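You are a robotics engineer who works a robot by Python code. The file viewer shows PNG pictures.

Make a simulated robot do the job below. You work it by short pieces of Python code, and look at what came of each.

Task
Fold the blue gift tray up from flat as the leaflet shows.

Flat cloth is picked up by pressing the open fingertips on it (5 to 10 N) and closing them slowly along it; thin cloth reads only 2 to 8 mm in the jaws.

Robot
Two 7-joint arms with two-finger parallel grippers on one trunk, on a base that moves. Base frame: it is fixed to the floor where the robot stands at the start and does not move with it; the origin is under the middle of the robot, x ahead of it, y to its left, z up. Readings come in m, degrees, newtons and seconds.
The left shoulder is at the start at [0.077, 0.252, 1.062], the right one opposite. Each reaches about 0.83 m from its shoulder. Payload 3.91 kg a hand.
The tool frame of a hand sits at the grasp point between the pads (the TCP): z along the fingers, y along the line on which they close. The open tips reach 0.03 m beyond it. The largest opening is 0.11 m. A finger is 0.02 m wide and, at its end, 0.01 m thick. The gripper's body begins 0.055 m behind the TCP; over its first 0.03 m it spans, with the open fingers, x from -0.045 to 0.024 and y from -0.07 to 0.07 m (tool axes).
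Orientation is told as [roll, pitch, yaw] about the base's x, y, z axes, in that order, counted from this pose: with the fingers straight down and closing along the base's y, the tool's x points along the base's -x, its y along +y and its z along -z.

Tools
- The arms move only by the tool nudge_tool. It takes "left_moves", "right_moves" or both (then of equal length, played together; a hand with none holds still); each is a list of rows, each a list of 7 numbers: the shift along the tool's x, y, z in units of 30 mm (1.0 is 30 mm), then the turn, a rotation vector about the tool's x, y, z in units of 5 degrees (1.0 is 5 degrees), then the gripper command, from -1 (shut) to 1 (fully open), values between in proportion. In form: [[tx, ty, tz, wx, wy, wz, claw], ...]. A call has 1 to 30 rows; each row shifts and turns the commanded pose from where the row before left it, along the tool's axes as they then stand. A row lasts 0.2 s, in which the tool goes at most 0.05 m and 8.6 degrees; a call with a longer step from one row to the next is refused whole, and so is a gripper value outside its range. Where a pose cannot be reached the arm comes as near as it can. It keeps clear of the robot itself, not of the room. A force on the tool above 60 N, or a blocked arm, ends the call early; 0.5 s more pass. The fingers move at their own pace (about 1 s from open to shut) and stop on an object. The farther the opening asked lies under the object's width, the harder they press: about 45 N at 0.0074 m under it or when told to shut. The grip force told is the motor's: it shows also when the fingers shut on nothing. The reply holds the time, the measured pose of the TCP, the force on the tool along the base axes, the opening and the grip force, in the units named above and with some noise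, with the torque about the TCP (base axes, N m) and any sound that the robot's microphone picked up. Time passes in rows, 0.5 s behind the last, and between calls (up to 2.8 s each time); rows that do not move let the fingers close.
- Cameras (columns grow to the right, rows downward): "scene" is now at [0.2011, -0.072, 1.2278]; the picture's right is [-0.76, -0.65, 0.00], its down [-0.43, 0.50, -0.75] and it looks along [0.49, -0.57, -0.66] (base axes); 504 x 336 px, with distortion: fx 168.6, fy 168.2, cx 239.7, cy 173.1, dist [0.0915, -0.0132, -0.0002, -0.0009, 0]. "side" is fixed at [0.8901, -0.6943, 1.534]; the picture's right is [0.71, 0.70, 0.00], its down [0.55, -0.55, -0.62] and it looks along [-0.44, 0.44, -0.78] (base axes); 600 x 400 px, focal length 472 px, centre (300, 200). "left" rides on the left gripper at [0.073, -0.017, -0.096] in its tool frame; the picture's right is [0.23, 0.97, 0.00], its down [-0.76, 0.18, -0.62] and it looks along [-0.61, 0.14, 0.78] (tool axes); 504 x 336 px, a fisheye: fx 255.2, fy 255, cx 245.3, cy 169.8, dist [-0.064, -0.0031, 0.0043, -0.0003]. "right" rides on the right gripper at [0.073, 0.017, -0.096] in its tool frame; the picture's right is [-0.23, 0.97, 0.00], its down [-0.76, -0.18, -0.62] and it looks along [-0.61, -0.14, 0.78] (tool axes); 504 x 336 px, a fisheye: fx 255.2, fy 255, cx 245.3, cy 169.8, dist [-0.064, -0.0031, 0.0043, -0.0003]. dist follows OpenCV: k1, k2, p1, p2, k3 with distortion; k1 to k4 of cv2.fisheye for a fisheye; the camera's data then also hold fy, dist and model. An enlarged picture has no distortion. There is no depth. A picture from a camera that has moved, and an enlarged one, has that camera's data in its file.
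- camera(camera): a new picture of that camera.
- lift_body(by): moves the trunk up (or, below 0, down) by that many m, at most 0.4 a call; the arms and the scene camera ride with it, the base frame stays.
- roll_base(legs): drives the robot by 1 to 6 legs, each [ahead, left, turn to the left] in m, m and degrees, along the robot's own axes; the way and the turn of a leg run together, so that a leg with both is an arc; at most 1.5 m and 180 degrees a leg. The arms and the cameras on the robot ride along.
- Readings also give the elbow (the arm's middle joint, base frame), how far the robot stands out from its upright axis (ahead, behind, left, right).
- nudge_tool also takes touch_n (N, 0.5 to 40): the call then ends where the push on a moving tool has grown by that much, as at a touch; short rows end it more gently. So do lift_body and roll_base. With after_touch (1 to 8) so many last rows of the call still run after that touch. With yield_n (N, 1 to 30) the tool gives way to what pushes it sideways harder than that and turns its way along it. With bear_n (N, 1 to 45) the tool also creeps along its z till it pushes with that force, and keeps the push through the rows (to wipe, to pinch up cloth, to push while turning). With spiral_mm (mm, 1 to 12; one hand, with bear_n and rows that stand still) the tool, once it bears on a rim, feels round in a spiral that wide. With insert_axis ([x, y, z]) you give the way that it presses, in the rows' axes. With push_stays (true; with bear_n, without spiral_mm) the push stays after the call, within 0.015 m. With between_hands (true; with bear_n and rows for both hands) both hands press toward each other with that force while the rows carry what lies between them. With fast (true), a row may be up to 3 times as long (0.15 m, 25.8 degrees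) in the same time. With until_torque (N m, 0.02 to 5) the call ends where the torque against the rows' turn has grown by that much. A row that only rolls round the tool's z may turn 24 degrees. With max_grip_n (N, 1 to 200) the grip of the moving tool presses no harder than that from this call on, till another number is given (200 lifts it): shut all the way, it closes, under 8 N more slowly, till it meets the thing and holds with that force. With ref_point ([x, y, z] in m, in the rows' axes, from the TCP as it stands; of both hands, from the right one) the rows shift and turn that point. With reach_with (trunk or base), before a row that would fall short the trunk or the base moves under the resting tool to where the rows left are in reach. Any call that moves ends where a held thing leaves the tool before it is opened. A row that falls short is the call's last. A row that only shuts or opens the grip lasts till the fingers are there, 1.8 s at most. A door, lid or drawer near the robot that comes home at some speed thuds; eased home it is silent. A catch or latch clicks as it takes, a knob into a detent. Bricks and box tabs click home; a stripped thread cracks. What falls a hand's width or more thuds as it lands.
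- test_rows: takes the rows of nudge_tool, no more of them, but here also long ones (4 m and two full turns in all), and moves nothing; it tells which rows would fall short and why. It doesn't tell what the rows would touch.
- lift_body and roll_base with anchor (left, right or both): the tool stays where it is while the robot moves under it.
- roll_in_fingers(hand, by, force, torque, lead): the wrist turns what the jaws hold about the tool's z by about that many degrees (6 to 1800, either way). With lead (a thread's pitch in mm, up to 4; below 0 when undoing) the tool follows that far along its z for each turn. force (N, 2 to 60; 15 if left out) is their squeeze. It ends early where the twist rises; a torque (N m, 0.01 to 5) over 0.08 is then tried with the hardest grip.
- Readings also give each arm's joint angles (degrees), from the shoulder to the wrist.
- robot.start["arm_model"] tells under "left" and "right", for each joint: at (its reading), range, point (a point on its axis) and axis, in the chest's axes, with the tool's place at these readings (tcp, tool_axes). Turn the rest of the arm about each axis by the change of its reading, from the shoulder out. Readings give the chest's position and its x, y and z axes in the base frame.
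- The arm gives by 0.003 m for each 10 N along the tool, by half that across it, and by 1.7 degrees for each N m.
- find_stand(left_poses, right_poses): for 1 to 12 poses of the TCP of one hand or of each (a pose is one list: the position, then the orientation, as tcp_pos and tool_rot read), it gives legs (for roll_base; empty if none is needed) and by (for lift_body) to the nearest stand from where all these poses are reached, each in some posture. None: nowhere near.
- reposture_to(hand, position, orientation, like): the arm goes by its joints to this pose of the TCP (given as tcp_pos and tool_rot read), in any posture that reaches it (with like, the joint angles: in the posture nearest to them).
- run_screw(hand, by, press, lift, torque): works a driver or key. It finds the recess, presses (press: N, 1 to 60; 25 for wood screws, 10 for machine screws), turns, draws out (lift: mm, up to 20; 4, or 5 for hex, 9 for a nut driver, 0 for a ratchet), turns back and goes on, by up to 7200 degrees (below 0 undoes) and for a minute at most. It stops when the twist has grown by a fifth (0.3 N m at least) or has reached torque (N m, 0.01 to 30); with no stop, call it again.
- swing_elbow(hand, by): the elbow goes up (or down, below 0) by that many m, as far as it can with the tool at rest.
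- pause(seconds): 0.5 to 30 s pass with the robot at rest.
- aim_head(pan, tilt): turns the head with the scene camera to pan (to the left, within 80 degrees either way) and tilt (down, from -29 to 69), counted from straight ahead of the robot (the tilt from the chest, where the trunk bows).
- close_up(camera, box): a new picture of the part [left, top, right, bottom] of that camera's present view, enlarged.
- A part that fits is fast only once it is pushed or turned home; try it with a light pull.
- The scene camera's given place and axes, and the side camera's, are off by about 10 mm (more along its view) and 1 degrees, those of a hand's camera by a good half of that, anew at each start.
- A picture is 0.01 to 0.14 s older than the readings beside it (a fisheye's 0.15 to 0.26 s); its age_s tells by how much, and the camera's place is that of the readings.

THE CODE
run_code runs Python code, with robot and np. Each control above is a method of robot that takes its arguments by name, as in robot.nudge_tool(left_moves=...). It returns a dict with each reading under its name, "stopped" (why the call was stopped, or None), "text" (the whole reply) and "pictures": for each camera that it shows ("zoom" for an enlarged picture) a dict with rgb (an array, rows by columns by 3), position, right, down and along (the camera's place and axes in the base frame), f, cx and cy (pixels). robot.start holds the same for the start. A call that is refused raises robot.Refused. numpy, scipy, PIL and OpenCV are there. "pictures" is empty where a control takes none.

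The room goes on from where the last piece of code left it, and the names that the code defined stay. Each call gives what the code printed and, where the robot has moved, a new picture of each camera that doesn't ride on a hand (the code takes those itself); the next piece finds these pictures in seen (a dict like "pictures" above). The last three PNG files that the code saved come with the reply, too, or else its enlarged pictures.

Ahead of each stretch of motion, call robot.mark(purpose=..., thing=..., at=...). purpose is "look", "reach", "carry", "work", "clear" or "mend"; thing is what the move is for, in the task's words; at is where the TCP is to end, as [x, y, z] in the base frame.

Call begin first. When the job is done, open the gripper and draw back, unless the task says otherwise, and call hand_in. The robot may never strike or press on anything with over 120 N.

Request:
begin()

```text
The code runs in /workdir/runs/start0.
clock: 0.0
left_tcp_pos: [0.4282, -0.0567, 1.0411]
left_tool_rot: [0.0, 0.0, 0.0]
left_contact_force: [0.3, 0.1, 0.3]
left_torque: [0.01, -0.03, 0.01]
left_opening: 0.1099
left_finger_force: 0.0
left_joint angles: [130.4, 1.1, -69.7, 89.4, -81.5, 110.4, -88.7]
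left_elbow: [0.4042, 0.2287, 1.1178]
right_tcp_pos: [0.3566, -0.4878, 1.0819]
right_tool_rot: [0.0, 0.0, 0.0]
right_contact_force: [-0.5, 0.3, 0.4]
right_torque: [-0.02, 0.0, 0.02]
right_opening: 0.11
right_finger_force: 0.1
right_joint angles: [41.5, 101.0, 20.3, 108.9, 111.5, -113.6, 24.6]
right_elbow: [0.0924, -0.5795, 1.1406]
trunk travel left (down, up): [-0.325, 0.189]
robot x, y, heading: [0.0012, -0.0041, 0.1]
stands out: [0.487, 0.311, 0.316, 0.647]
chest position: [0.0614, 0.0001, 1.0731]
chest axes: [[0.8457, 0.0, -0.5337], [0.0, 1.0, 0.0], [0.5337, 0.0, 0.8457]]
head pan, tilt: [-49.1, 41.6]
at 0 s; pictures: scene, side
```

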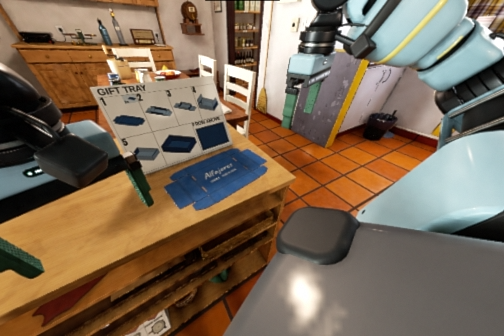

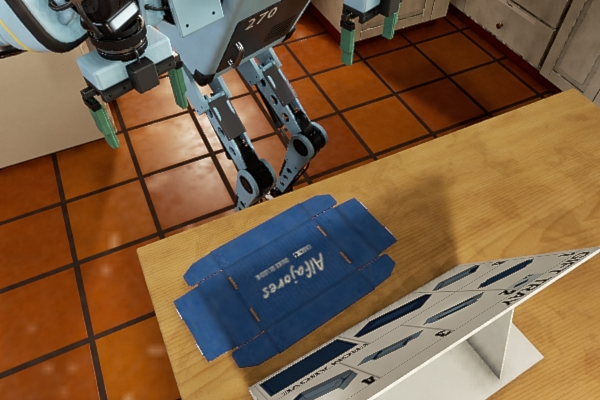

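```python
from PIL import Image
import cv2, json
def save(p,name):
    Image.fromarray(p['rgb']).save(name)
def info(p):
    return {k:(np.round(v,4).tolist() if not isinstance(v,(str,dict,type(None))) else v) for k,v in p.items() if k!='rgb'}
print(robot.start.keys())
for k,p in robot.start['pictures'].items(): print(k,info(p))
r=robot.close_up(camera='scene',box=[85,78,240,182]); save(r['pictures']['zoom'],'leaf.png'); print(info(r['pictures']['zoom']))
r=robot.close_up(camera='side',box=[165,180,405,380]); save(r['pictures']['zoom'],'blank.png'); zs0=r['pictures']['zoom']; print(info(zs0))
r=robot.close_up(camera='scene',box=[155,135,275,215]); save(r['pictures']['zoom'],'blank2.png'); zc0=r['pictures']['zoom']; print(info(zc0))
print(robot.start['arm_model'])
```

```text
dict_keys(['stopped', 'text', 'clock', 'left_tcp_pos', 'left_tool_rot', 'left_contact_force', 'left_torque', 'left_opening', 'left_finger_force', 'left_joint angles', 'left_elbow', 'right_tcp_pos', 'right_tool_rot', 'right_contact_force', 'right_torque', 'right_opening', 'right_finger_force', 'right_joint angles', 'right_elbow', 'trunk travel left (down, up)', 'robot x, y, heading', 'stands out', 'chest position', 'chest axes', 'head pan, tilt', 'pictures', 'arm_model'])
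scene {'position': [0.2011, -0.072, 1.2278], 'right': [-0.7558, -0.6548, 0.0], 'down': [-0.4343, 0.5014, -0.7483], 'along': [0.49, -0.5656, -0.6634], 'f': 168.6, 'cx': 239.7, 'cy': 173.1, 'fy': 168.2, 'dist': [0.0915, -0.0132, -0.0002, -0.0009, 0.0], 'model': 'radial', 'age_s': 0.056}
right {'position': [0.283, -0.4719, 1.1785], 'right': [0.2275, 0.9738, -0.0009], 'down': [0.7619, -0.1773, 0.6229], 'along': [0.6064, -0.1424, -0.7823], 'f': 255.2, 'cx': 245.3, 'cy': 169.8, 'fy': 255.0, 'dist': [-0.064, -0.0031, 0.0043, -0.0003], 'model': 'fisheye', 'age_s': 0.215}
left {'position': [0.3568, -0.0754, 1.1371], 'right': [-0.2275, 0.9738, 0.0002], 'down': [0.7604, 0.1775, 0.6247], 'along': [0.6083, 0.1423, -0.7808], 'f': 255.2, 'cx': 245.3, 'cy': 169.8, 'fy': 255.0, 'dist': [-0.064, -0.0031, 0.0043, -0.0003], 'model': 'fisheye', 'age_s': 0.241}
side {'position': [0.8901, -0.6943, 1.534], 'right': [0.7095, 0.7047, 0.0], 'down': [0.5509, -0.5546, -0.6237], 'along': [-0.4395, 0.4425, -0.7817], 'f': 471.6, 'cx': 300.0, 'cy': 200.0, 'age_s': 0.101}
{'position': [0.2011, -0.072, 1.2278], 'right': [-0.7558, -0.6548, 0.0], 'down': [-0.4343, 0.5014, -0.7483], 'along': [0.49, -0.5656, -0.6634], 'f': 549.5, 'cx': 488.5, 'cy': 302.6, 'age_s': 0.056}
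{'position': [0.8901, -0.6943, 1.534], 'right': [0.7095, 0.7047, 0.0], 'down': [0.5509, -0.5546, -0.6237], 'along': [-0.4395, 0.4425, -0.7817], 'f': 943.3, 'cx': 330.0, 'cy': 40.0, 'age_s': 0.101}
{'position': [0.2011, -0.072, 1.2278], 'right': [-0.7558, -0.6548, 0.0], 'down': [-0.4343, 0.5014, -0.7483], 'along': [0.49, -0.5656, -0.6634], 'f': 702.4, 'cx': 351.1, 'cy': 157.9, 'age_s': 0.056}
{'left': {'at': [130.45, 1.07, -69.67, 89.39, -81.49, 110.36, -88.66], 'range': [[-66.0, 170.0], [-23.0, 147.0], [-147.0, 147.0], [2.0, 144.0], [-164.0, 164.0], [-115.0, 115.0], [-172.0, 172.0]], 'point': [[0.02, 0.182, 0.0], [0.02, 0.252, 0.0], [0.096, 0.2539, 0.0648], [0.2669, 0.2301, 0.2241], [0.2697, 0.1388, 0.2713], [0.2271, -0.057, 0.3303], [0.2565, -0.057, 0.2838]], 'axis': [[0.0, -1.0, 0.0], [-0.6487, 0.0, 0.761], [-0.7609, -0.0187, -0.6486], [0.6133, -0.3474, -0.7094], [0.2039, 0.9373, -0.2826], [0.8455, -0.0231, 0.5335], [-0.5337, 0.0, 0.8457]], 'slides': [False, False, False, False, False, False, False], 'tcp': [0.3285, -0.057, 0.1696], 'tool_axes': [[-0.8457, -0.0003, -0.5337], [-0.0003, 1.0, -0.0001], [0.5337, 0.0, -0.8457]]}, 'right': {'at': [41.54, 101.03, 20.31, 108.89, 111.53, -113.58, 24.57], 'range': [[-66.0, 170.0], [-23.0, 147.0], [-147.0, 147.0], [2.0, 144.0], [-164.0, 164.0], [-115.0, 115.0], [-172.0, 172.0]], 'point': [[0.02, -0.182, 0.0], [0.02, -0.252, 0.0], [0.0073, -0.35, 0.0143], [-0.0079, -0.5767, 0.074], [0.0414, -0.5665, 0.1635], [0.1441, -0.4869, 0.3272], [0.1735, -0.487, 0.2806]], 'axis': [[0.0, -1.0, 0.0], [-0.7485, 0.0, -0.6631], [-0.1268, -0.9815, 0.1432], [-0.8702, 0.1794, 0.4589], [0.4915, 0.3806, 0.7833], [0.3511, -0.9097, 0.2218], [0.5338, -0.0001, -0.8456]], 'slides': [False, False, False, False, False, False, False], 'tcp': [0.2455, -0.487,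 0.1665], 'tool_axes': [[-0.8456, 0.0007, -0.5338], [0.0006, 1.0, 0.0002], [0.5338, -0.0001, -0.8456]]}}
at 0 s; pictures: leaf.png, blank.png, blank2.png
```

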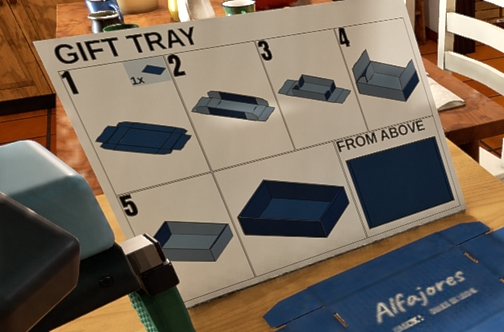

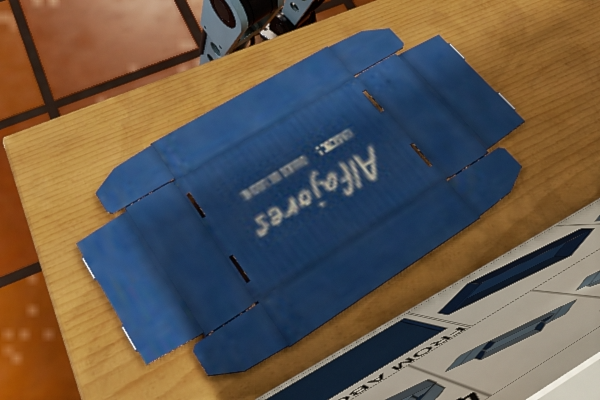

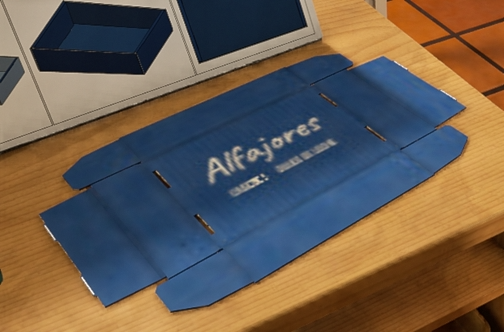

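```python
ims=[]
for b in ([105,105,150,135],[135,98,180,128],[165,92,210,122],[185,88,230,118],[125,137,170,167],[155,128,200,158]):
    r=robot.close_up(camera='scene',box=b); ims.append(r['pictures']['zoom']['rgb'])
print([i.shape for i in ims])
Image.fromarray(np.vstack([np.hstack(ims[:3]),np.hstack(ims[3:])])).save('steps.png')
ims=[]
for c in ('left','right'):
    r=robot.camera(camera=c); ims.append(r['pictures'][c]['rgb'])
Image.fromarray(np.hstack(ims)).save('hands.png')
```

```text
[(332, 504, 3), (332, 504, 3), (332, 504, 3), (332, 504, 3), (332, 504, 3), (332, 504, 3)]
at 0 s; pictures: steps.png, hands.png
```

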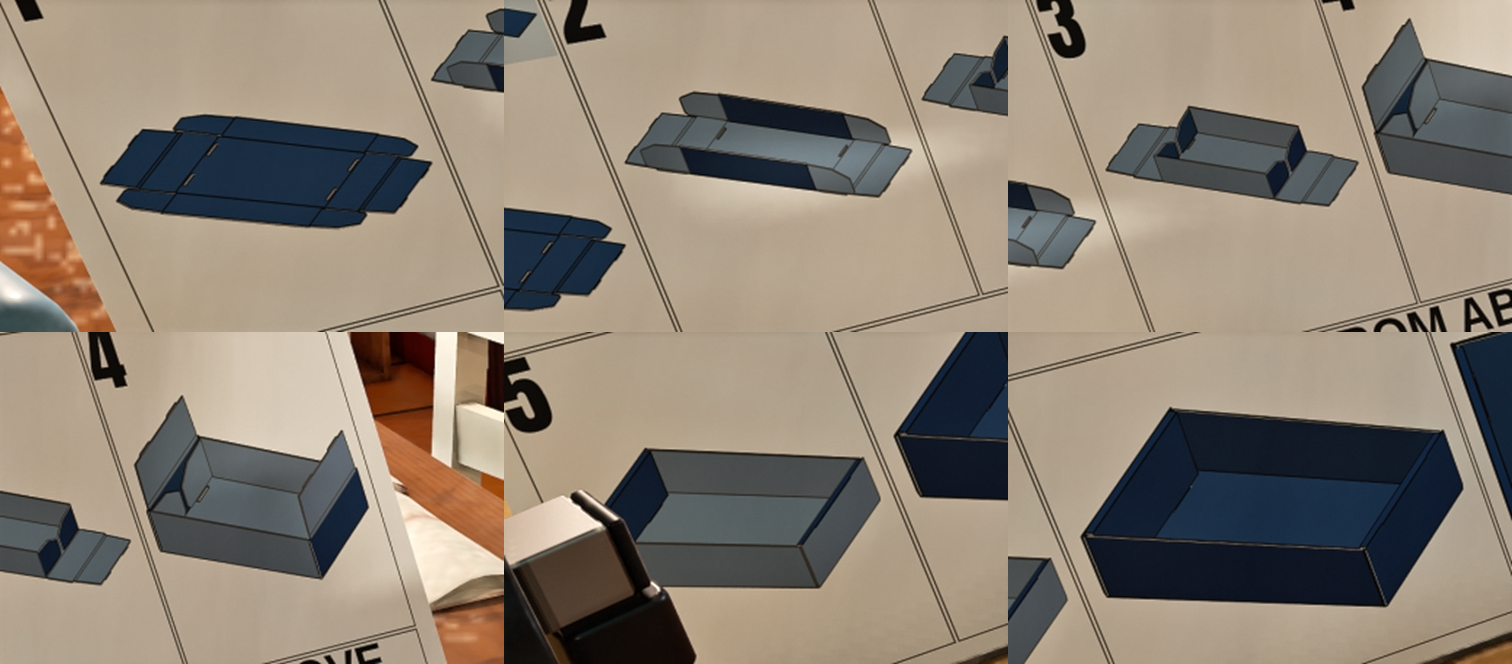

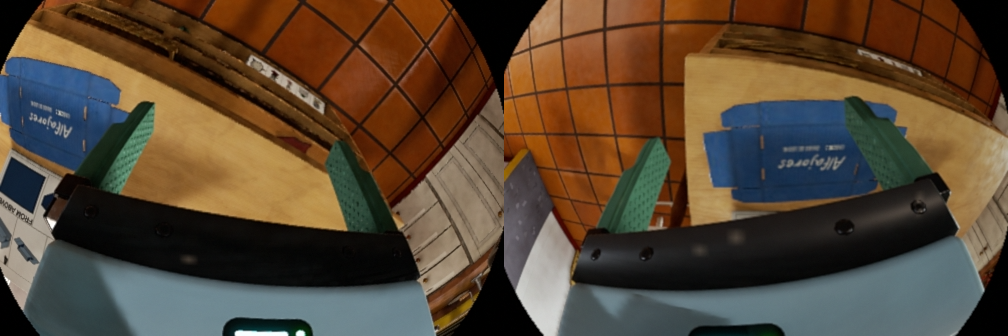

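```python
def ray(p,u,v):
    f=p['f']; fy=p.get('fy',f)
    x=(u-p['cx'])/f; y=(v-p['cy'])/fy
    m=p.get('model')
    if m=='fisheye':
        q=cv2.fisheye.undistortPoints(np.array([[[x,y]]],float),np.eye(3),np.array(p['dist'],float))[0,0]; x,y=q
    elif m=='radial':
        q=cv2.undistortPoints(np.array([[[x,y]]],float),np.eye(3),np.array(p['dist'],float))[0,0]; x,y=q
    d=np.array(p['along'])+x*np.array(p['right'])+y*np.array(p['down'])
    return np.array(p['position'],float),d/np.linalg.norm(d)
def onz(p,u,v,z):
    o,d=ray(p,u,v); return o+d*(z-o[2])/d[2]
def tri(*obs):
    A=np.zeros((3,3));b=np.zeros(3); rs=[]
    for p,u,v in obs:
        o,d=ray(p,u,v); M=np.eye(3)-np.outer(d,d); A+=M;b+=M@o; rs.append((o,M))
    X=np.linalg.solve(A,b)
    return X,[round(float(np.linalg.norm(M@(X-o))),4) for o,M in rs]
def proj(p,X):
    X=np.atleast_2d(np.array(X,float))-np.array(p['position'])
    c=np.stack([X@np.array(p['right']),X@np.array(p['down']),X@np.array(p['along'])],1)
    f=p['f']; fy=p.get('fy',f); m=p.get('model')
    if m=='fisheye':
        r=np.hypot(c[:,0],c[:,1]); th=np.arctan2(r,c[:,2]); k=p['dist']
        td=th*(1+k[0]*th**2+k[1]*th**4+k[2]*th**6+k[3]*th**8); s=td/np.maximum(r,1e-9)
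        x=c[:,0]*s;y=c[:,1]*s
    else:
        x=c[:,0]/c[:,2];y=c[:,1]/c[:,2]
        if m=='radial':
            k=p['dist']; r2=x*x+y*y; s=1+k[0]*r2+k[1]*r2*r2+k[4]*r2**3
            x,y=x*s+2*k[2]*x*y+k[3]*(r2+2*x*x), y*s+k[2]*(r2+2*y*y)+2*k[3]*x*y
    return np.stack([x*f+p['cx'],y*fy+p['cy']],1)
np.set_printoptions(precision=4,suppress=True)
for a,b in [((440,36),(105,307)),((525,121),(40,214)),((77,242),(465,107)),((147,364),(385,56))]:
    print(tri((zs0,*a),(zc0,*b)))
r=robot.close_up(camera='right',box=[185,85,415,225]); zr0=r['pictures']['zoom']; print(info(zr0))
Image.fromarray(cv2.resize(zr0['rgb'],None,fx=2,fy=2,interpolation=cv2.INTER_CUBIC)).save('zr.png')
Z={}
for n,b in dict(a=[165,230,285,310],b=[180,295,300,375],c=[290,185,410,265],d=[290,225,410,305]).items():
    Z[n]=robot.close_up(camera='side',box=b)['pictures']['zoom']; print(info(Z[n]))
Image.fromarray(np.vstack([np.hstack([Z['a']['rgb'],Z['c']['rgb']]),np.hstack([Z['b']['rgb'],Z['d']['rgb']])])).save('zs.png')
```

```text
(array([ 0.5496, -0.1935,  0.7947]), [0.0007, 0.0007])
(array([ 0.6733, -0.2142,  0.7943]), [0.0015, 0.0015])
(array([ 0.4818, -0.5818,  0.7945]), [0.0061, 0.0061])
(array([ 0.6049, -0.6046,  0.791 ]), [0.0055, 0.0055])
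{'position': [0.283, -0.4719, 1.1785], 'right': [0.2275, 0.9738, -0.0009], 'down': [0.7619, -0.1773, 0.6229], 'along': [0.6064, -0.1424, -0.7823], 'f': 447.4, 'cx': 113.2, 'cy': 288.3, 'age_s': 0.215}
{'position': [0.8901, -0.6943, 1.534], 'right': [0.7095, 0.7047, 0.0], 'down': [0.5509, -0.5546, -0.6237], 'along': [-0.4395, 0.4425, -0.7817], 'f': 2358.2, 'cx': 675.0, 'cy': -150.0, 'age_s': 0.101}
{'position': [0.8901, -0.6943, 1.534], 'right': [0.7095, 0.7047, 0.0], 'down': [0.5509, -0.5546, -0.6237], 'along': [-0.4395, 0.4425, -0.7817], 'f': 2358.2, 'cx': 600.0, 'cy': -475.0, 'age_s': 0.101}
{'position': [0.8901, -0.6943, 1.534], 'right': [0.7095, 0.7047, 0.0], 'down': [0.5509, -0.5546, -0.6237], 'along': [-0.4395, 0.4425, -0.7817], 'f': 2358.2, 'cx': 50.0, 'cy': 75.0, 'age_s': 0.101}
{'position': [0.8901, -0.6943, 1.534], 'right': [0.7095, 0.7047, 0.0], 'down': [0.5509, -0.5546, -0.6237], 'along': [-0.4395, 0.4425, -0.7817], 'f': 2358.2, 'cx': 50.0, 'cy': -125.0, 'age_s': 0.101}
at 0 s; pictures: zr.png, zs.png
```

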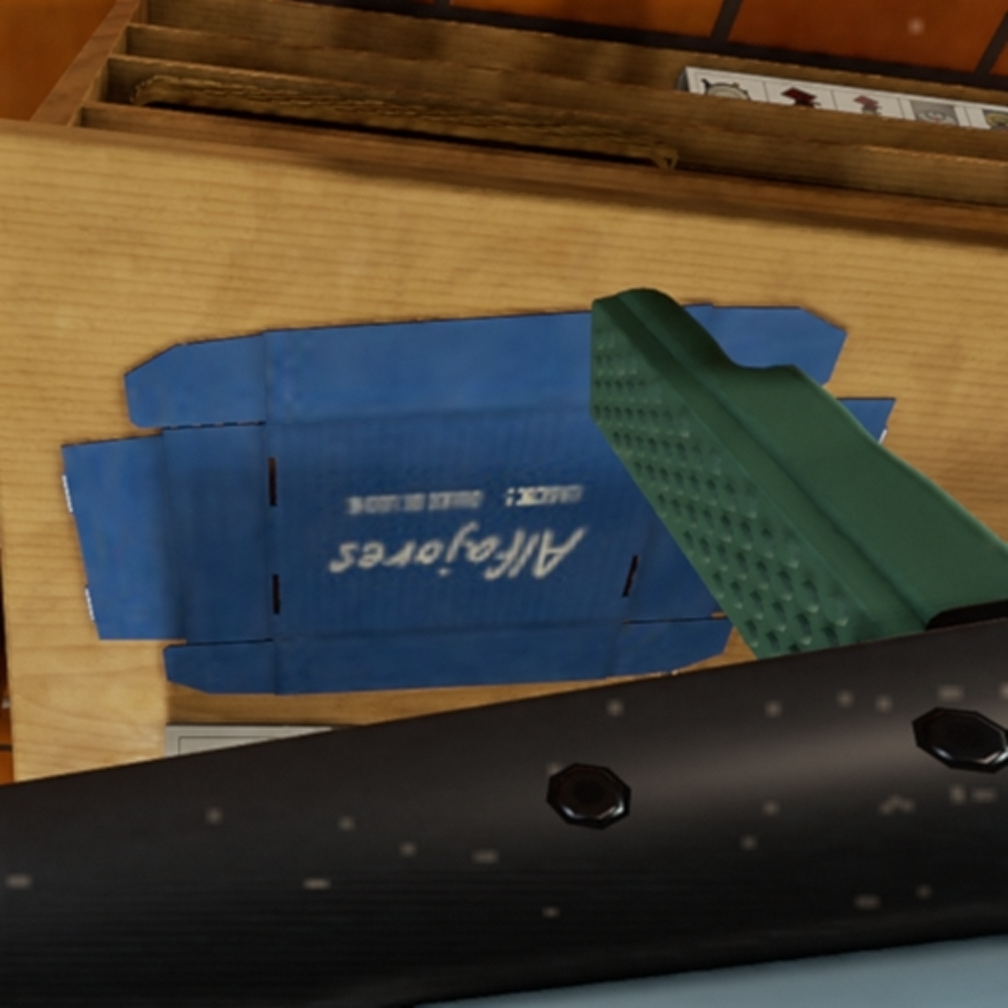

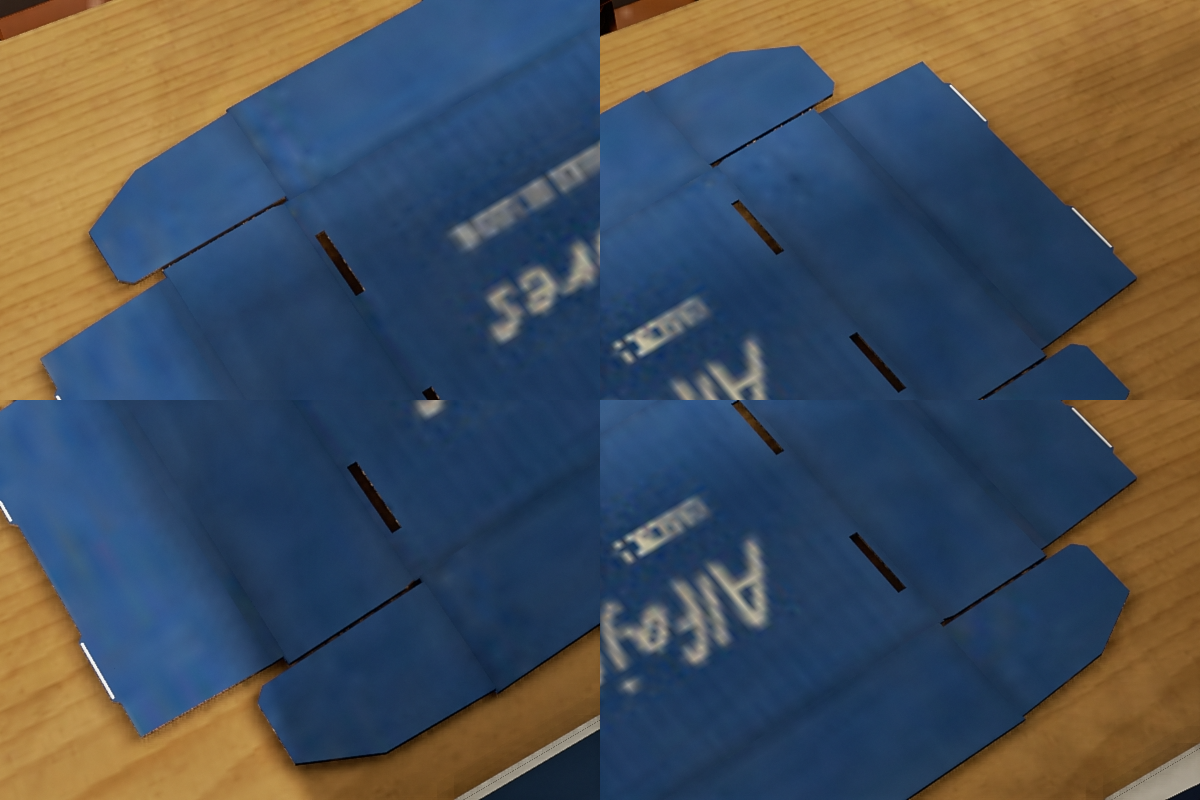

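```python
pts={'flapRn':('a',41,358),'baseRn':('a',287,199),'wallRn':('a',227,109),'earRn1':('a',135,169),'earRn2':('a',89,234),'earRn3':('a',119,281),'owRn':('a',162,270),
'slotRn1':('a',317,237),'slotRn2':('a',324,232),'slotRn3':('a',364,291),'slotRn4':('a',357,295),
'flapRf':('b',143,337),'baseRf':('b',421,180),'wallRf':('b',497,292),'earRf1':('b',387,352),'earRf2':('b',296,364),'earRf3':('b',258,297),'owRf':('b',287,263),
'slotRf1':('b',347,67),'slotRf2':('b',356,62),'slotRf3':('b',401,127),'slotRf4':('b',393,132),'tabRf1':('b',81,244),'tabRf2':('b',112,299),
'baseLn':('c',112,165),'wallLn':('c',44,92),'flapLn':('c',322,62),'flapLf':('c',537,279),'owLn':('c',217,109),'owLf':('c',445,356),'earLn1':('c',129,52),'earLn2':('c',200,46),'earLn3':('c',234,83),
'slotLn1':('c',131,203),'slotLn2':('c',138,200),'slotLn3':('c',184,251),'slotLn4':('c',177,254),'tabLn1':('c',351,84),'tabLn2':('c',387,120),
'baseLf':('d',343,223),'wallLf':('d',424,320)}
# three-view heights
for n,(u,v),sc in [('flapRn',(62,445),(465,107)),('flapRf',(100,638),(385,56)),('flapLn',(895,398),(105,307)),('wallRn',(266,331),None),('baseRn',(267,423),None),('baseRf',(273,640),None),('baseLf',(625,622),None)]:
    k,a,b=pts[n]; o=[(Z[k],a,b),(zr0,u/2,v/2)]
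    print(n,tri(*o), tri(*o,(zc0,*sc)) if sc else '')
z0=0.793
P={n:onz(Z[k],u,v,z0) for n,(k,u,v) in pts.items()}
C=np.mean([P[k] for k in ('baseRn','baseRf','baseLn','baseLf')],0)
ev=(P['flapLn']+P['flapLf']-P['flapRn']-P['flapRf']); ev/=np.linalg.norm(ev); eu=np.array([ev[1],-ev[0],0])
print(C,eu,ev,np.degrees(np.arctan2(eu[1],eu[0])))
for n,p in P.items(): print(n,np.round([(p-C)@eu*1000,(p-C)@ev*1000],1))
S=robot.start['pictures']['side']
for uv in [(137,248),(575,88),(183,399),(250,387),(599,250)]: print(uv,onz(S,*uv,0.791))
```

```text
flapRn (array([ 0.4794, -0.5931,  0.8034]), [0.0059, 0.0059]) (array([ 0.4825, -0.5899,  0.7944]), [0.0056, 0.0114, 0.0112])
flapRf (array([ 0.6035, -0.6151,  0.8025]), [0.0057, 0.0057]) (array([ 0.6067, -0.6118,  0.7931]), [0.0051, 0.0115, 0.0108])
flapLn (array([ 0.5493, -0.2018,  0.795 ]), [0.0064, 0.0064]) (array([ 0.5507, -0.1975,  0.7916]), [0.0057, 0.0082, 0.0041])
wallRn (array([ 0.446 , -0.4865,  0.8017]), [0.0057, 0.0057]) 
baseRn (array([ 0.4909, -0.4952,  0.8018]), [0.0058, 0.0058]) 
baseRf (array([ 0.6279, -0.5198,  0.8022]), [0.0056, 0.0056]) 
baseLf (array([ 0.6631, -0.3234,  0.7989]), [0.0055, 0.0055]) 
[ 0.5743 -0.4007  0.793 ] [ 0.9844 -0.1762  0.    ] [ 0.1762  0.9844 -0.    ] -10.148029243949756
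flapRn [ -63.7 -199.9]
baseRn [ -70.1 -100.2]
wallRn [-116.2  -99.7]
earRn1 [-112.7 -139.3]
earRn2 [ -98.  -164.9]
earRn3 [ -75.  -164.6]
owRn [ -70.2 -150.3]
slotRn1 [-50.4 -99.1]
slotRn2 [-50.7 -96. ]
slotRn3 [-22.3 -96.2]
slotRn4 [-22.3 -99. ]
flapRf [  64.1 -199.9]
baseRf [  70.5 -100.4]
wallRf [ 116.1 -100.6]
earRf1 [ 112.3 -139.4]
earRf2 [  99.1 -164.7]
earRf3 [  73.7 -163.8]
owRf [  69.4 -150.7]
slotRf1 [ 22.1 -99.5]
slotRf2 [ 22.3 -96. ]
slotRf3 [ 51.  -95.9]
slotRf4 [ 51.  -99.1]
tabRf1 [  25.8 -202. ]
tabRf2 [  47.6 -202.2]
baseLn [-70.7 100.2]
wallLn [-115.6   99.2]
flapLn [-63.8 199.9]
flapLf [ 64.1 199.7]
owLn [-69.1 150.6]
owLf [ 69.9 149.1]
earLn1 [-112.8  139.2]
earLn2 [-98.7 164.6]
earLn3 [-75.7 164.2]
slotLn1 [-51.8  95.5]
slotLn2 [-51.4  98.5]
slotLn3 [-22.2  98.7]
slotLn4 [-22.7  95.7]
tabLn1 [-48.3 202.3]
tabLn2 [-26.1 202.3]
baseLf [ 70.2 100.5]
wallLf [116.5  98.9]
(137, 248) [ 0.3374 -0.569   0.791 ]
(575, 88) [0.7064 0.461  0.791 ]
(183, 399) [ 0.6177 -0.6704  0.791 ]
(250, 387) [ 0.6762 -0.5875  0.791 ]
(599, 250) [0.9503 0.0335 0.791 ]
at 0 s; pictures: none, as the robot has not moved
```

```python
def zoom(cam,box):
    return robot.close_up(camera=cam,box=box)['pictures']['zoom']
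def grid(ims,name,cols=2):
    ims=[i['rgb'] if isinstance(i,dict) else i for i in ims]
    h=max(i.shape[0] for i in ims); w=max(i.shape[1] for i in ims)
    rows=(len(ims)+cols-1)//cols
    G=np.zeros((rows*h,cols*w,3),np.uint8)
    for k,i in enumerate(ims): G[k//cols*h:k//cols*h+i.shape[0],k%cols*w:k%cols*w+i.shape[1]]=i
    Image.fromarray(G).save(name)
g=[zoom('side',[60,30,240,150]),zoom('side',[310,0,430,80]),zoom('side',[75,95,165,155]),zoom('scene',[255,20,375,140])]
grid(g,'fing.png')
g2=[zoom('left',[60,85,200,205]),zoom('left',[300,125,420,245]),zoom('side',[195,325,255,365]),zoom('scene',[160,180,220,220])]
grid(g2,'fing2.png')
lz=zoom('scene',[85,78,240,182])
print(info(lz))
print('leaflet bottom right',tri((S,250,387),(lz,466,209)), 'top left',tri((S,599,250),(lz,33,41)))
for uv in [(466,209),(190,304)]: print(onz(lz,*uv,0.791))
print(robot.find_stand(left_poses=[[0.58,-0.33,0.83,0,0,-10],[0.60,-0.18,0.83,0,0,-10]],right_poses=[[0.57,-0.42,0.83,0,0,-10],[0.54,-0.61,0.83,0,0,-10]]))
```

```text
{'position': [0.2011, -0.072, 1.2278], 'right': [-0.7558, -0.6548, 0.0], 'down': [-0.4343, 0.5014, -0.7483], 'along': [0.49, -0.5656, -0.6634], 'f': 549.5, 'cx': 488.5, 'cy': 302.6, 'age_s': 0.056}
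leaflet bottom right (array([ 0.6808, -0.5836,  0.7927]), [0.0058, 0.0058]) top left (array([ 0.9305, -0.2194,  1.0552]), [0.0044, 0.0044])
[ 0.686  -0.5807  0.791 ]
[ 0.7916 -0.209   0.791 ]
{'stopped': None, 'text': 'legs: [[0.15, -0.225, 0.0]]\nby: 0.0', 'legs': [[0.15, -0.225, 0.0]], 'by': 0.0, 'pictures': {}}
at 0 s; pictures: scene, side, fing.png, fing2.png
```

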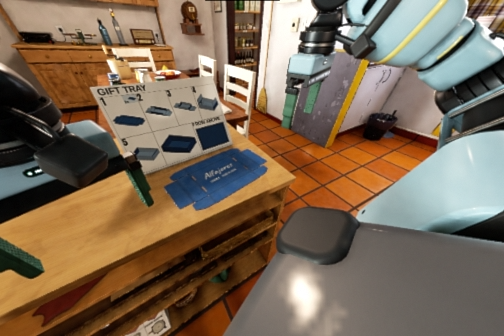

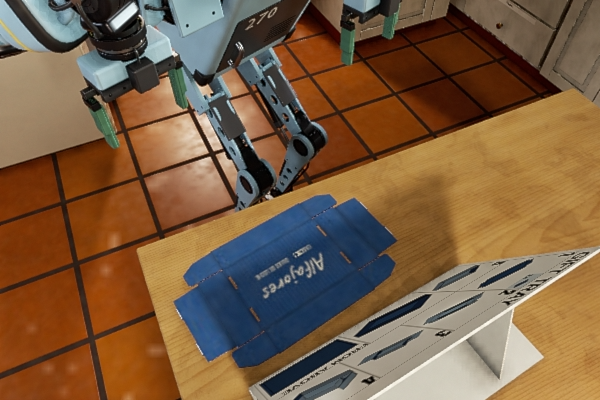

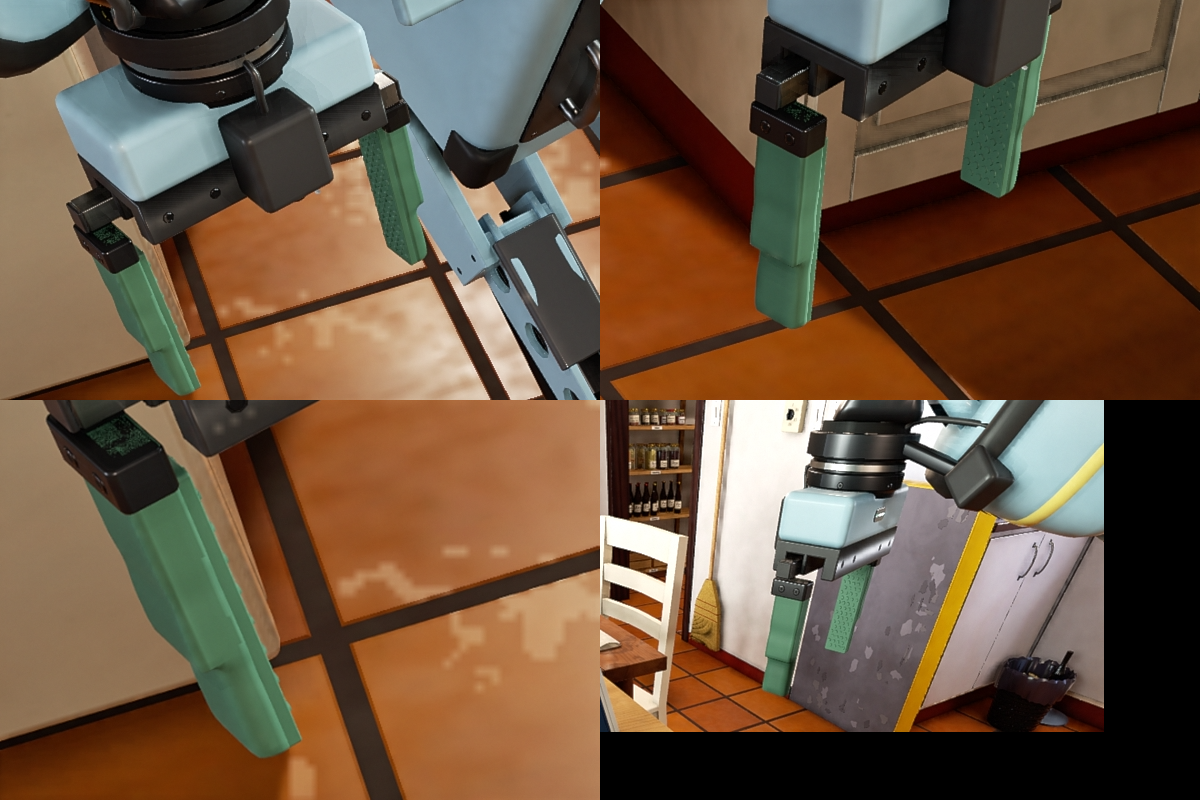

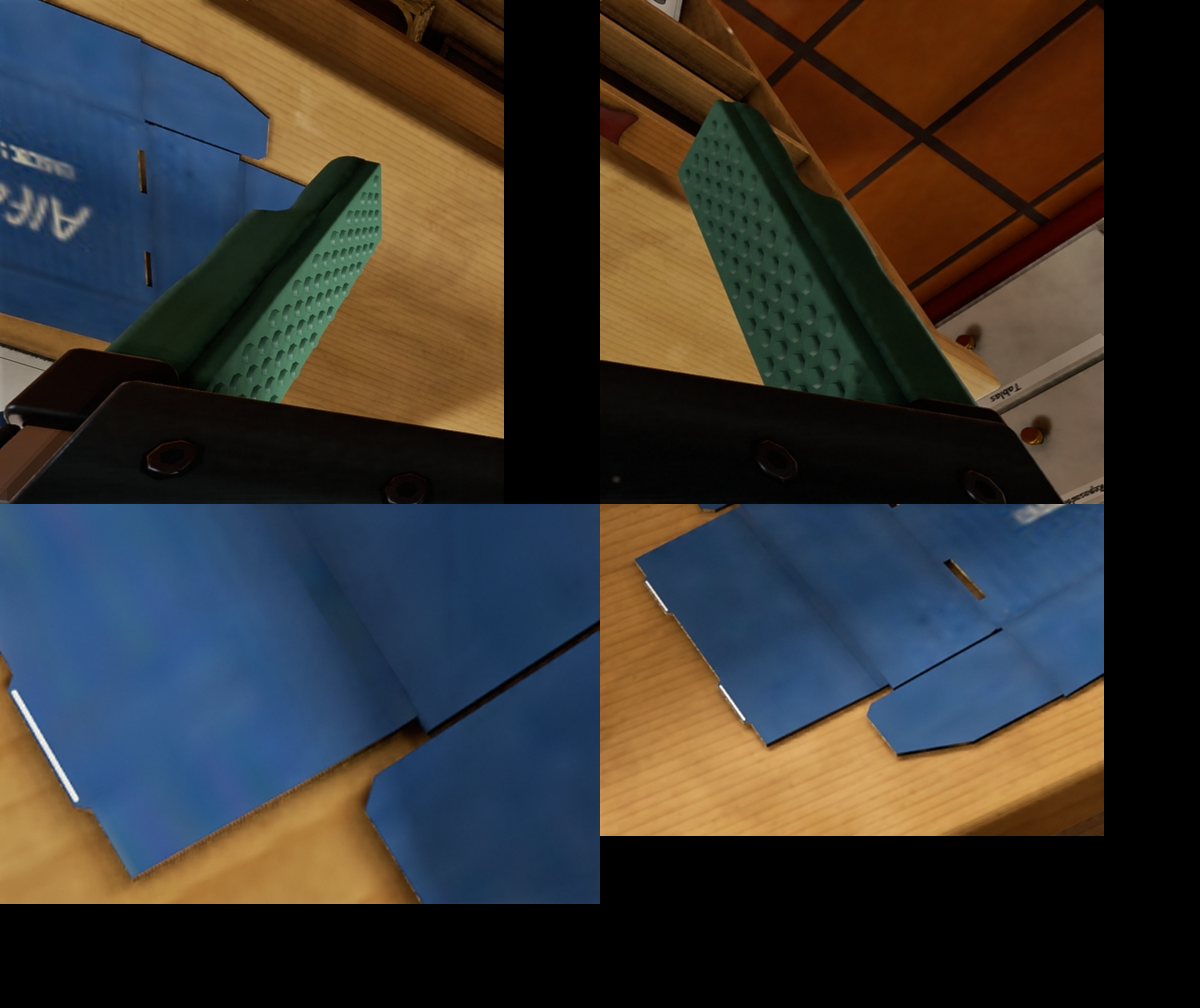

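```python
from scipy.spatial.transform import Rotation as Rot, Slerp
R0=np.diag([-1.,1.,-1.])
def rpy2R(r): return Rot.from_euler('xyz',r,degrees=True).as_matrix()@R0
def R2rpy(R): return Rot.from_matrix(R@R0.T).as_euler('xyz',degrees=True)
def rot(ax,deg):
    ax=np.array(ax,float); return Rot.from_rotvec(ax/np.linalg.norm(ax)*np.radians(deg)).as_matrix()
SC=robot.start['pictures']['scene']
for uv in [(330,148),(295,132),(395,135),(430,150)]: print('floor',uv,onz(SC,*uv,0))
ez=np.array([0,0,1.])
class Fr: pass
T=Fr(); T.C=np.array([0.5743,-0.4007,0.793]); T.yaw=-10.15
def axes(): 
    a=np.radians(T.yaw); return np.array([np.cos(a),np.sin(a),0]),np.array([-np.sin(a),np.cos(a),0])
def W(u,v,z):
    eu,ev=axes(); return T.C+(eu*u+ev*v+ez*z)/1000
def toT(p):
    eu,ev=axes(); d=(np.array(p)-T.C)*1000; return np.array([d@eu,d@ev,d@ez])
def vecT(f):
    eu,ev=axes(); f=np.array(f); return np.array([f@eu,f@ev,f@ez])
def ori(yaw=0,au=0,av=0):
    "yaw about z from default, then tilt about tray v by av, about tray u by au"
    eu,ev=axes(); return rot(eu,au)@rot(ev,av)@rot(ez,T.yaw+yaw)@R0
def pose(tip,R):
    return list(W(*tip)-0.03*R[:,2])+list(R2rpy(R))
RLh=ori(-90,au=-35); RRw=ori(90)
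print('L hold axes',[vecT(RLh[:,i]) for i in range(3)])
print('R work axes',[vecT(RRw[:,i]) for i in range(3)])
Lp=[pose((0,55,0),RLh),pose((0,215,0),ori(-90)),pose((-80,150,15),ori(-90)),pose((80,150,15),ori(-90)),pose((0,70,60),ori(-90)),pose((0,100,15),ori(0))]
Rp=[pose((0,-55,0),ori(90,au=35)),pose((0,-215,0),RRw),pose((-80,-30,0),RRw),pose((80,-30,0),RRw),pose((0,-70,60),RRw),pose((0,-100,15),ori(0))]
print(robot.find_stand(left_poses=Lp,right_poses=Rp)['text'])
# own arm model for judging a stand
AM=robot.start['arm_model']
def fk(h,q):
    m=AM[h]; R=np.eye(3); t=np.zeros(3); pts=[]
    for i in range(7):
        p=np.array(m['point'][i]); Ri=rot(m['axis'][i],q[i]-m['at'][i])
        pts.append(R@p+t)
        t=R@(p-Ri@p)+t; R=R@Ri
    return R@np.array(m['tcp'])+t, R@np.array(m['tool_axes']).T, pts
st=robot.start
Rc=np.array(st['chest axes']).T; pc=np.array(st['chest position'])
for h in ('left','right'):
    p,R,pp=fk(h,st[h+'_joint angles']); print(Rc@p+pc,R2rpy(Rc@R),Rc@pp[3]+pc)
from scipy.optimize import least_squares
def ik(h,p,R,q0,Rc,pc):
    lo,hi=np.array(AM[h]['range']).T
    def res(q):
        a,B,_=fk(h,q); return np.r_[(Rc@a+pc-p)*100,Rot.from_matrix((Rc@B).T@R).as_rotvec()*20,(q-q0)*0.0005]
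    s=least_squares(res,np.clip(q0,lo+1,hi-1),bounds=(lo,hi)); return s.x,np.linalg.norm(s.fun[:6])
for D in (0.46,0.52):
    eu,ev=axes(); b=T.C-eu*D; b[2]=0; Rb=rot(ez,T.yaw)
    print('D',D,b)
    for h,PP in (('left',Lp),('right',Rp)):
        for p in PP:
            q,e=ik(h,np.array(p[:3]),rpy2R(p[3:]),np.array(st[h+'_joint angles']),Rb@Rc,Rb@pc+b)
            print(h,np.round(q),round(e,3),np.round(Rc@fk(h,q)[2][3]+pc,2))
```

```text
floor (330, 148) [ 0.5511 -2.244   0.    ]
floor (295, 132) [ 1.0908 -2.355   0.    ]
floor (395, 135) [ 0.0235 -3.0928  0.    ]
floor (430, 150) [-0.3243 -2.9048  0.    ]
L hold axes [array([ 0.    ,  0.8192, -0.5736]), array([ 1., -0.,  0.]), array([ 0.    , -0.5736, -0.8192])]
R work axes [array([-0., -1.,  0.]), array([-1.,  0.,  0.]), array([ 0.,  0., -1.])]
legs: [[0.15, -0.15, 0.0], [0.0, 0.0, -15.0]]
by: 0.0
[ 0.4299 -0.0566  1.0408] [0.0688 0.0368 0.0056] [0.4068 0.2304 1.1199]
[ 0.3579 -0.487   1.0825] [-0.0156  0.0505 -0.0682] [ 0.0943 -0.5766  1.1397]
D 0.46 [ 0.1215 -0.3196  0.    ]
left [ 153.   23. -147.  121.  -99.    4. -172.] 2.821 [0.36 0.37 1.2 ]
left [ 158.   29. -147.  128.  -99.   45. -172.] 5.319 [0.34 0.4  1.22]
left [ 152.   30. -130.  134.  -90.   57. -172.] 1.715 [0.35 0.4  1.2 ]
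left [ 158.   15. -147.  114.  -92.   36. -172.] 7.258 [0.36 0.32 1.23]
left [ 132.   25.  -99.  115.  -90.   83. -172.] 3.935 [0.39 0.36 1.11]
left [ 110.   31.  -82.  111.  -99.   95. -101.] 0.0 [0.37 0.4  1.  ]
right [-44. 142.  57. 114. 109. -31. -30.] 0.0 [ 0.35 -0.44  1.11]
right [-29. 142.  44. 117. 100. -57. -24.] 0.0 [ 0.33 -0.44  1.18]
right [-66. 147.  89. 127.  80. -80.   4.] 5.058 [ 0.37 -0.41  1.02]
right [-65. 147.  90. 104.  82. -73. -18.] 7.704 [ 0.37 -0.41  1.03]
right [-56. 147.  90. 114.  91. -85.  -9.] 2.917 [ 0.37 -0.41  1.07]
right [-63. 147.  90. 113.  85. -87.  80.] 0.839 [ 0.37 -0.41  1.04]
D 0.52 [ 0.0624 -0.3091  0.    ]
left [ 151.   21. -147.  113.  -99.    3. -172.] 4.779 [0.37 0.36 1.19]
left [ 156.   26. -147.  119. -101.   43. -172.] 7.225 [0.35 0.38 1.21]
left [ 158.   22. -140.  127.  -90.   46. -172.] 3.9 [0.35 0.36 1.23]
left [ 155.   14. -147.  105.  -95.   35. -172.] 9.252 [0.37 0.31 1.22]
left [ 140.   21. -111.  108.  -90.   72. -172.] 6.481 [0.39 0.35 1.15]
left [ 112.   27.  -82.   97.  -99.   94. -111.] 0.0 [0.38 0.38 1.01]
right [-49. 145.  62. 100. 119. -37. -43.] 0.0 [ 0.37 -0.42  1.09]
right [-33. 146.  47. 103. 106. -59. -34.] 0.0 [ 0.35 -0.42  1.16]
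right [-66. 147.  90. 118.  81. -78.  -5.] 5.511 [ 0.37 -0.41  1.02]
right [-65. 147.  90.  97.  82. -69. -25.] 9.776 [ 0.37 -0.41  1.03]
right [-57. 147.  90. 105.  90. -82. -18.] 4.332 [ 0.37 -0.41  1.07]
right [-62. 147.  90. 103.  85. -84.  70.] 2.383 [ 0.37 -0.41  1.04]
at 0 s; pictures: scene, side
```

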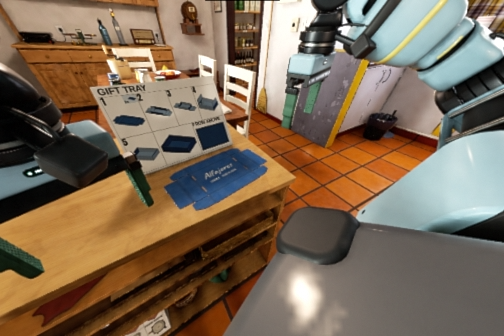

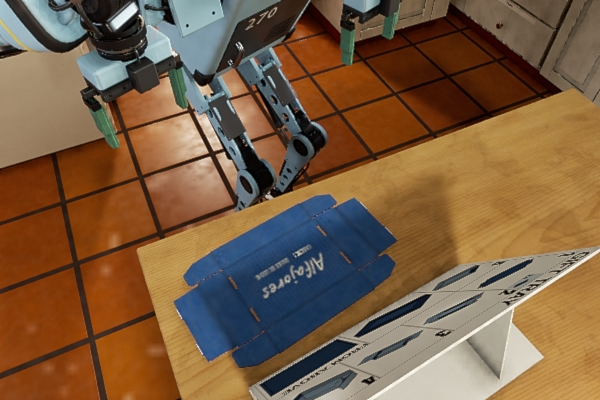

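```python
rng=np.random.default_rng(0)
def sols(h,p,R,Rc_,pc_,n=40):
    lo,hi=np.array(AM[h]['range']).T; out=[]
    for k in range(n):
        q,e=ik(h,p,R,rng.uniform(lo,hi),Rc_,pc_)
        if e<0.05: out.append(q)
    return out
D=0.50
eu,ev=axes(); b=T.C-eu*D; b[2]=0; Rb=rot(ez,T.yaw); Rc2=Rb@Rc; pc2=Rb@pc+b
for h,p in (('left',pose((0,55,60),ori(-90,au=-20))),('right',pose((-75,-25,60),ori(90)))):
    ss=sols(h,np.array(p[:3]),rpy2R(p[3:]),Rc2,pc2)
    lo,hi=np.array(AM[h]['range']).T
    for q in sorted(ss,key=lambda q:-np.min(np.minimum(q-lo,hi-q)))[:14]: print(h,np.round(q),np.round(Rc@fk(h,q)[2][3]+pc,2))
```

```text
left [110.  32. -75. 105.  89. -82. -20.] [0.37 0.4  1.01]
left [  86.   19.  -42.  105.   69. -109.  -25.] [0.35 0.34 0.89]
left [  85.   18.  -41.  105.   68. -110.  -25.] [0.35 0.34 0.89]
left [  85.   18.  -41.  105.   67. -110.  -25.] [0.35 0.34 0.88]
left [-59. 146.  91. 105.  96. -72. -20.] [0.37 0.41 1.06]
left [-50. 147.  80. 105. -78.  64. 159.] [0.37 0.41 1.1 ]
left [  82.   14.  -36.  105. -118.  115.  152.] [0.34 0.31 0.87]
left [-50. 147.  80. 105. -78.  64. 159.] [0.37 0.41 1.1 ]
left [-50. 147.  80. 105. -78.  64. 159.] [0.37 0.41 1.1 ]
left [-50. 147.  80. 105. -78.  64. 159.] [0.37 0.41 1.1 ]
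left [-50. 147.  80. 105. -78.  64. 159.] [0.37 0.41 1.1 ]
left [  82.   14.  -36.  105. -118.  115.  152.] [0.34 0.31 0.87]
left [ 164.   12. -147.  105.  -23.   31.  124.] [0.34 0.3  1.26]
left [-50. 147.  80. 105. -78.  64. 159.] [0.37 0.41 1.1 ]
right [ 139.   17. -106.  111.  102.  -74.   -0.] [ 0.39 -0.32  1.15]
right [ 142.   16. -109.  111.  104.  -72.   -1.] [ 0.39 -0.32  1.16]
right [ 150.   13. -117.  111.  110.  -63.   -4.] [ 0.38 -0.3   1.2 ]
right [ 167.    0. -136.  111.  -46.   43.  161.] [ 0.33 -0.23  1.28]
right [ 170.   -3. -139.  111.  -39.   40.  155.] [ 0.32 -0.21  1.29]
right [ 157.    9. -125.  111.  -62.   55.  172.] [ 0.36 -0.28  1.24]
right [ 170.   -3. -139.  111.  -39.   40.  155.] [ 0.32 -0.21  1.29]
right [ 157.    9. -125.  111.  -62.   55.  172.] [ 0.36 -0.28  1.24]
right [ 100.   14.  -65.  111.   75. -115.   -2.] [ 0.39 -0.31  0.95]
right [ 100.   14.  -65.  111.   75. -115.   -2.] [ 0.39 -0.31  0.95]
right [ 100.   14.  -65.  111.   75. -115.   -2.] [ 0.39 -0.31  0.95]
at 0 s; pictures: none, as the robot has not moved
```

```python
last=robot.start
def show(r,full=False):
    global last
    last=r
    if full: print(r['text']); return
    s=f"t={r['clock']} stop={r['stopped']}"
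    for h in ('left','right'):
        R=rpy2R(r[h+'_tool_rot']); tip=toT(np.array(r[h+'_tcp_pos'])+0.03*R[:,2])
        s+=f"\n {h[0]} tip {np.round(tip,1)} rpy {r[h+'_tool_rot']} F {np.round(vecT(r[h+'_contact_force']),1)} M {np.round(vecT(r[h+'_torque']),2)} open {r[h+'_opening']} g {r[h+'_finger_force']} q {np.round(r[h+'_joint angles']).astype(int).tolist()}"
    for l in r['text'].split('\n'):
        if not any(l.startswith(k) for k in ('clock','left_','right_','trunk travel','robot x','stands out','chest','head pan')): s+='\n  | '+l
    print(s)
robot.mark(purpose='reach',thing='blue gift tray',at=[float(x) for x in W(0,55,30)])
r=robot.roll_base(legs=[[0.108,-0.301,-10.2]]); show(r,True)
robot.mark(purpose='look',thing='blue gift tray',at=r['left_tcp_pos'])
r=robot.aim_head(pan=0,tilt=55); show(r)
```

```text
clock: 3.6
left_tcp_pos: [0.4954, -0.4396, 1.0403]
left_tool_rot: [0.0, 0.0, -9.9]
left_contact_force: [-0.4, -0.1, -0.2]
left_torque: [0.0, -0.02, -0.01]
left_opening: 0.1099
left_finger_force: 0.1
left_joint angles: [130.4, 1.1, -69.7, 89.4, -81.5, 110.4, -88.7]
left_elbow: [0.522, -0.1541, 1.1182]
right_tcp_pos: [0.3498, -0.8514, 1.0821]
right_tool_rot: [0.0, 0.0, -10.0]
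right_contact_force: [0.4, -0.4, 0.5]
right_torque: [0.02, 0.0, -0.02]
right_opening: 0.11
right_finger_force: 0.2
right_joint angles: [41.5, 101.0, 20.3, 108.9, 111.5, -113.6, 24.6]
right_elbow: [0.0741, -0.8935, 1.139]
trunk travel left (down, up): [-0.325, 0.189]
robot x, y, heading: [0.0822, -0.3077, -10.1]
stands out: [0.487, 0.311, 0.316, 0.647]
chest position: [0.1415, -0.3202, 1.0734]
chest axes: [[0.833, -0.1458, -0.5337], [0.1726, 0.985, 0.0002], [0.5257, -0.0923, 0.8457]]
head pan, tilt: [-49.1, 41.6]
t=5.2 stop=None
 l tip [-70.8 -52.2 217.4] rpy [0.0, 0.0, -9.9] F [-0.   0.1 -0.8] M [ 0.   -0.02 -0.03] open 0.1099 g 0.1 q [130, 1, -70, 89, -82, 110, -89]
 r tip [-141.7 -483.1  259.2] rpy [0.0, 0.0, -10.0] F [-0.1  0.1  0.2] M [ 0.01  0.01 -0.01] open 0.11 g 0.0 q [42, 101, 20, 109, 112, -114, 25]
at 5 s; pictures: scene, side
```

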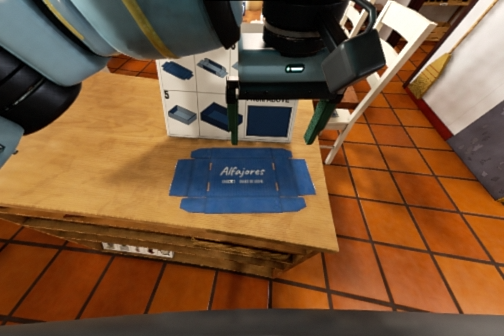

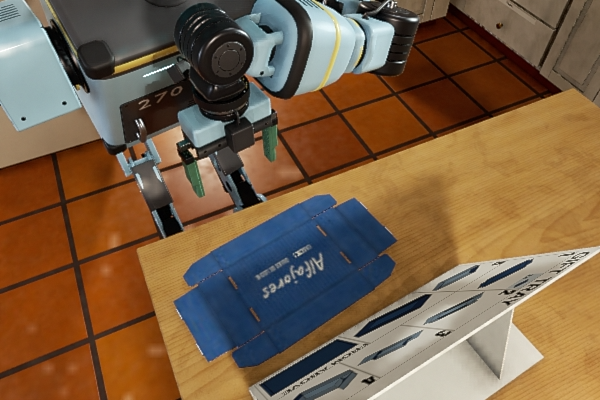

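```python
r1=last
l1=robot.camera(camera='left')['pictures']['left']
zl1=zoom('left',[110,0,400,200]); zc1=zoom('scene',[160,125,330,237]); zs1=zoom('side',[170,95,305,205]); zc1f=zoom('scene',[215,85,345,170])
up=lambda p,k=2: cv2.resize(p['rgb'],None,fx=k,fy=k,interpolation=cv2.INTER_CUBIC)
grid([up(zl1),up(zc1)],'a.png',1); grid([l1,zs1,zc1f],'b.png',2)
for p in (l1,zl1,zc1,zs1,zc1f): print(info(p),p['rgb'].shape)
Rc=np.array(last['chest axes']).T; pc=np.array(last['chest position'])
q0=np.array(last['left_joint angles'])
p=pose((0,60,70),ori(-90,au=-25)); q1,e=ik('left',np.array(p[:3]),rpy2R(p[3:]),np.array([115,30,-80,105,90,-82,-20.]),Rc,pc); print(q1,e)
for s in np.linspace(0,1,11):
    a,B,pp=fk('left',q0+(q1-q0)*s); print(np.round(toT(Rc@a+pc)),np.round(toT(Rc@pp[5]+pc)))
q0=np.array(last['right_joint angles'])
p=pose((-75,-40,70),ori(90)); q1,e=ik('right',np.array(p[:3]),rpy2R(p[3:]),np.array([125,18,-92,111,92,-88,0.]),Rc,pc); print(q1,e)
for s in np.linspace(0,1,11):
    a,B,pp=fk('right',q0+(q1-q0)*s); print(np.round(toT(Rc@a+pc)),np.round(toT(Rc@pp[5]+pc)),np.round(toT(Rc@pp[3]+pc)))
```

```text
{'position': [0.4217, -0.4448, 1.1368], 'right': [-0.0576, 0.9983, -0.001], 'down': [0.7811, 0.0456, 0.6227], 'along': [0.6217, 0.0351, -0.7824], 'f': 255.2, 'cx': 245.3, 'cy': 169.8, 'fy': 255.0, 'dist': [-0.064, -0.0031, 0.0043, -0.0003], 'model': 'fisheye', 'age_s': 0.227} (336, 504, 3)
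{'position': [0.4217, -0.4448, 1.1368], 'right': [-0.0576, 0.9983, -0.001], 'down': [0.7811, 0.0456, 0.6227], 'along': [0.6217, 0.0351, -0.7824], 'f': 290.6, 'cx': 226.7, 'cy': 383.5, 'age_s': 0.227} (504, 504, 3)
{'position': [0.299, -0.3479, 1.207], 'right': [-0.1734, -0.9848, 0.0], 'down': [-0.8071, 0.1421, -0.573], 'along': [0.5643, -0.0994, -0.8195], 'f': 503.4, 'cx': 236.7, 'cy': 142.7, 'age_s': 0.042} (332, 504, 3)
{'position': [0.8901, -0.6943, 1.534], 'right': [0.7095, 0.7047, 0.0], 'down': [0.5509, -0.5546, -0.6237], 'along': [-0.4395, 0.4425, -0.7817], 'f': 1715.1, 'cx': 527.3, 'cy': 381.8, 'age_s': 0.087} (400, 600, 3)
{'position': [0.299, -0.3479, 1.207], 'right': [-0.1734, -0.9848, 0.0], 'down': [-0.8071, 0.1421, -0.573], 'along': [0.5643, -0.0994, -0.8195], 'f': 669.5, 'cx': 97.8, 'cy': 342.8, 'age_s': 0.042} (332, 504, 3)
[111.5179  35.2013 -76.3783 105.2968  92.6595 -76.1028 -22.0764] 8.680732736079504e-06
[-72. -52. 248.] [-72. -53. 438.]
[-117.  -90.  253.] [-57. -33. 424.]
[-148. -119.  292.] [-43. -12. 409.]
[-146. -137.  348.] [-32.   8. 393.]
[-104. -141.  397.] [-22.  29. 376.]
[ -35. -131.  415.] [-13.  50. 359.]
[  40. -107.  390.] [ -7.  70. 342.]
[ 93. -73. 324.] [ -3.  91. 324.]
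[105. -30. 236.] [  0. 112. 305.]
[ 70.  19. 152.] [  1. 133. 287.]
[ 0. 73. 97.] [  0. 153. 269.]
[126.4057  22.4638 -90.8605 112.5031  93.8265 -89.2005   0.194 ] 3.217004056501608e-06
[-142. -483.  290.] [-142. -483.  480.] [-405. -574.  347.]
[-131. -480.  244.] [-132. -504.  433.] [-400. -581.  301.]
[-112. -458.  202.] [-112. -504.  386.] [-382. -580.  258.]
[ -89. -419.  168.] [ -85. -481.  347.] [-352. -572.  221.]
[ -66. -365.  144.] [ -56. -439.  318.] [-314. -556.  195.]
[ -48. -301.  130.] [ -31. -380.  302.] [-271. -533.  182.]
[ -39. -234.  124.] [ -16. -310.  297.] [-226. -504.  181.]
[ -40. -169.  122.] [ -13. -235.  298.] [-184. -470.  194.]
[ -49. -112.  119.] [ -24. -161.  301.] [-147. -432.  218.]
[-63. -68. 112.] [-47. -94. 299.] [-120. -390.  252.]
[-75. -40. 100.] [-75. -40. 290.] [-104. -347.  292.]
at 5 s; pictures: b.png
```

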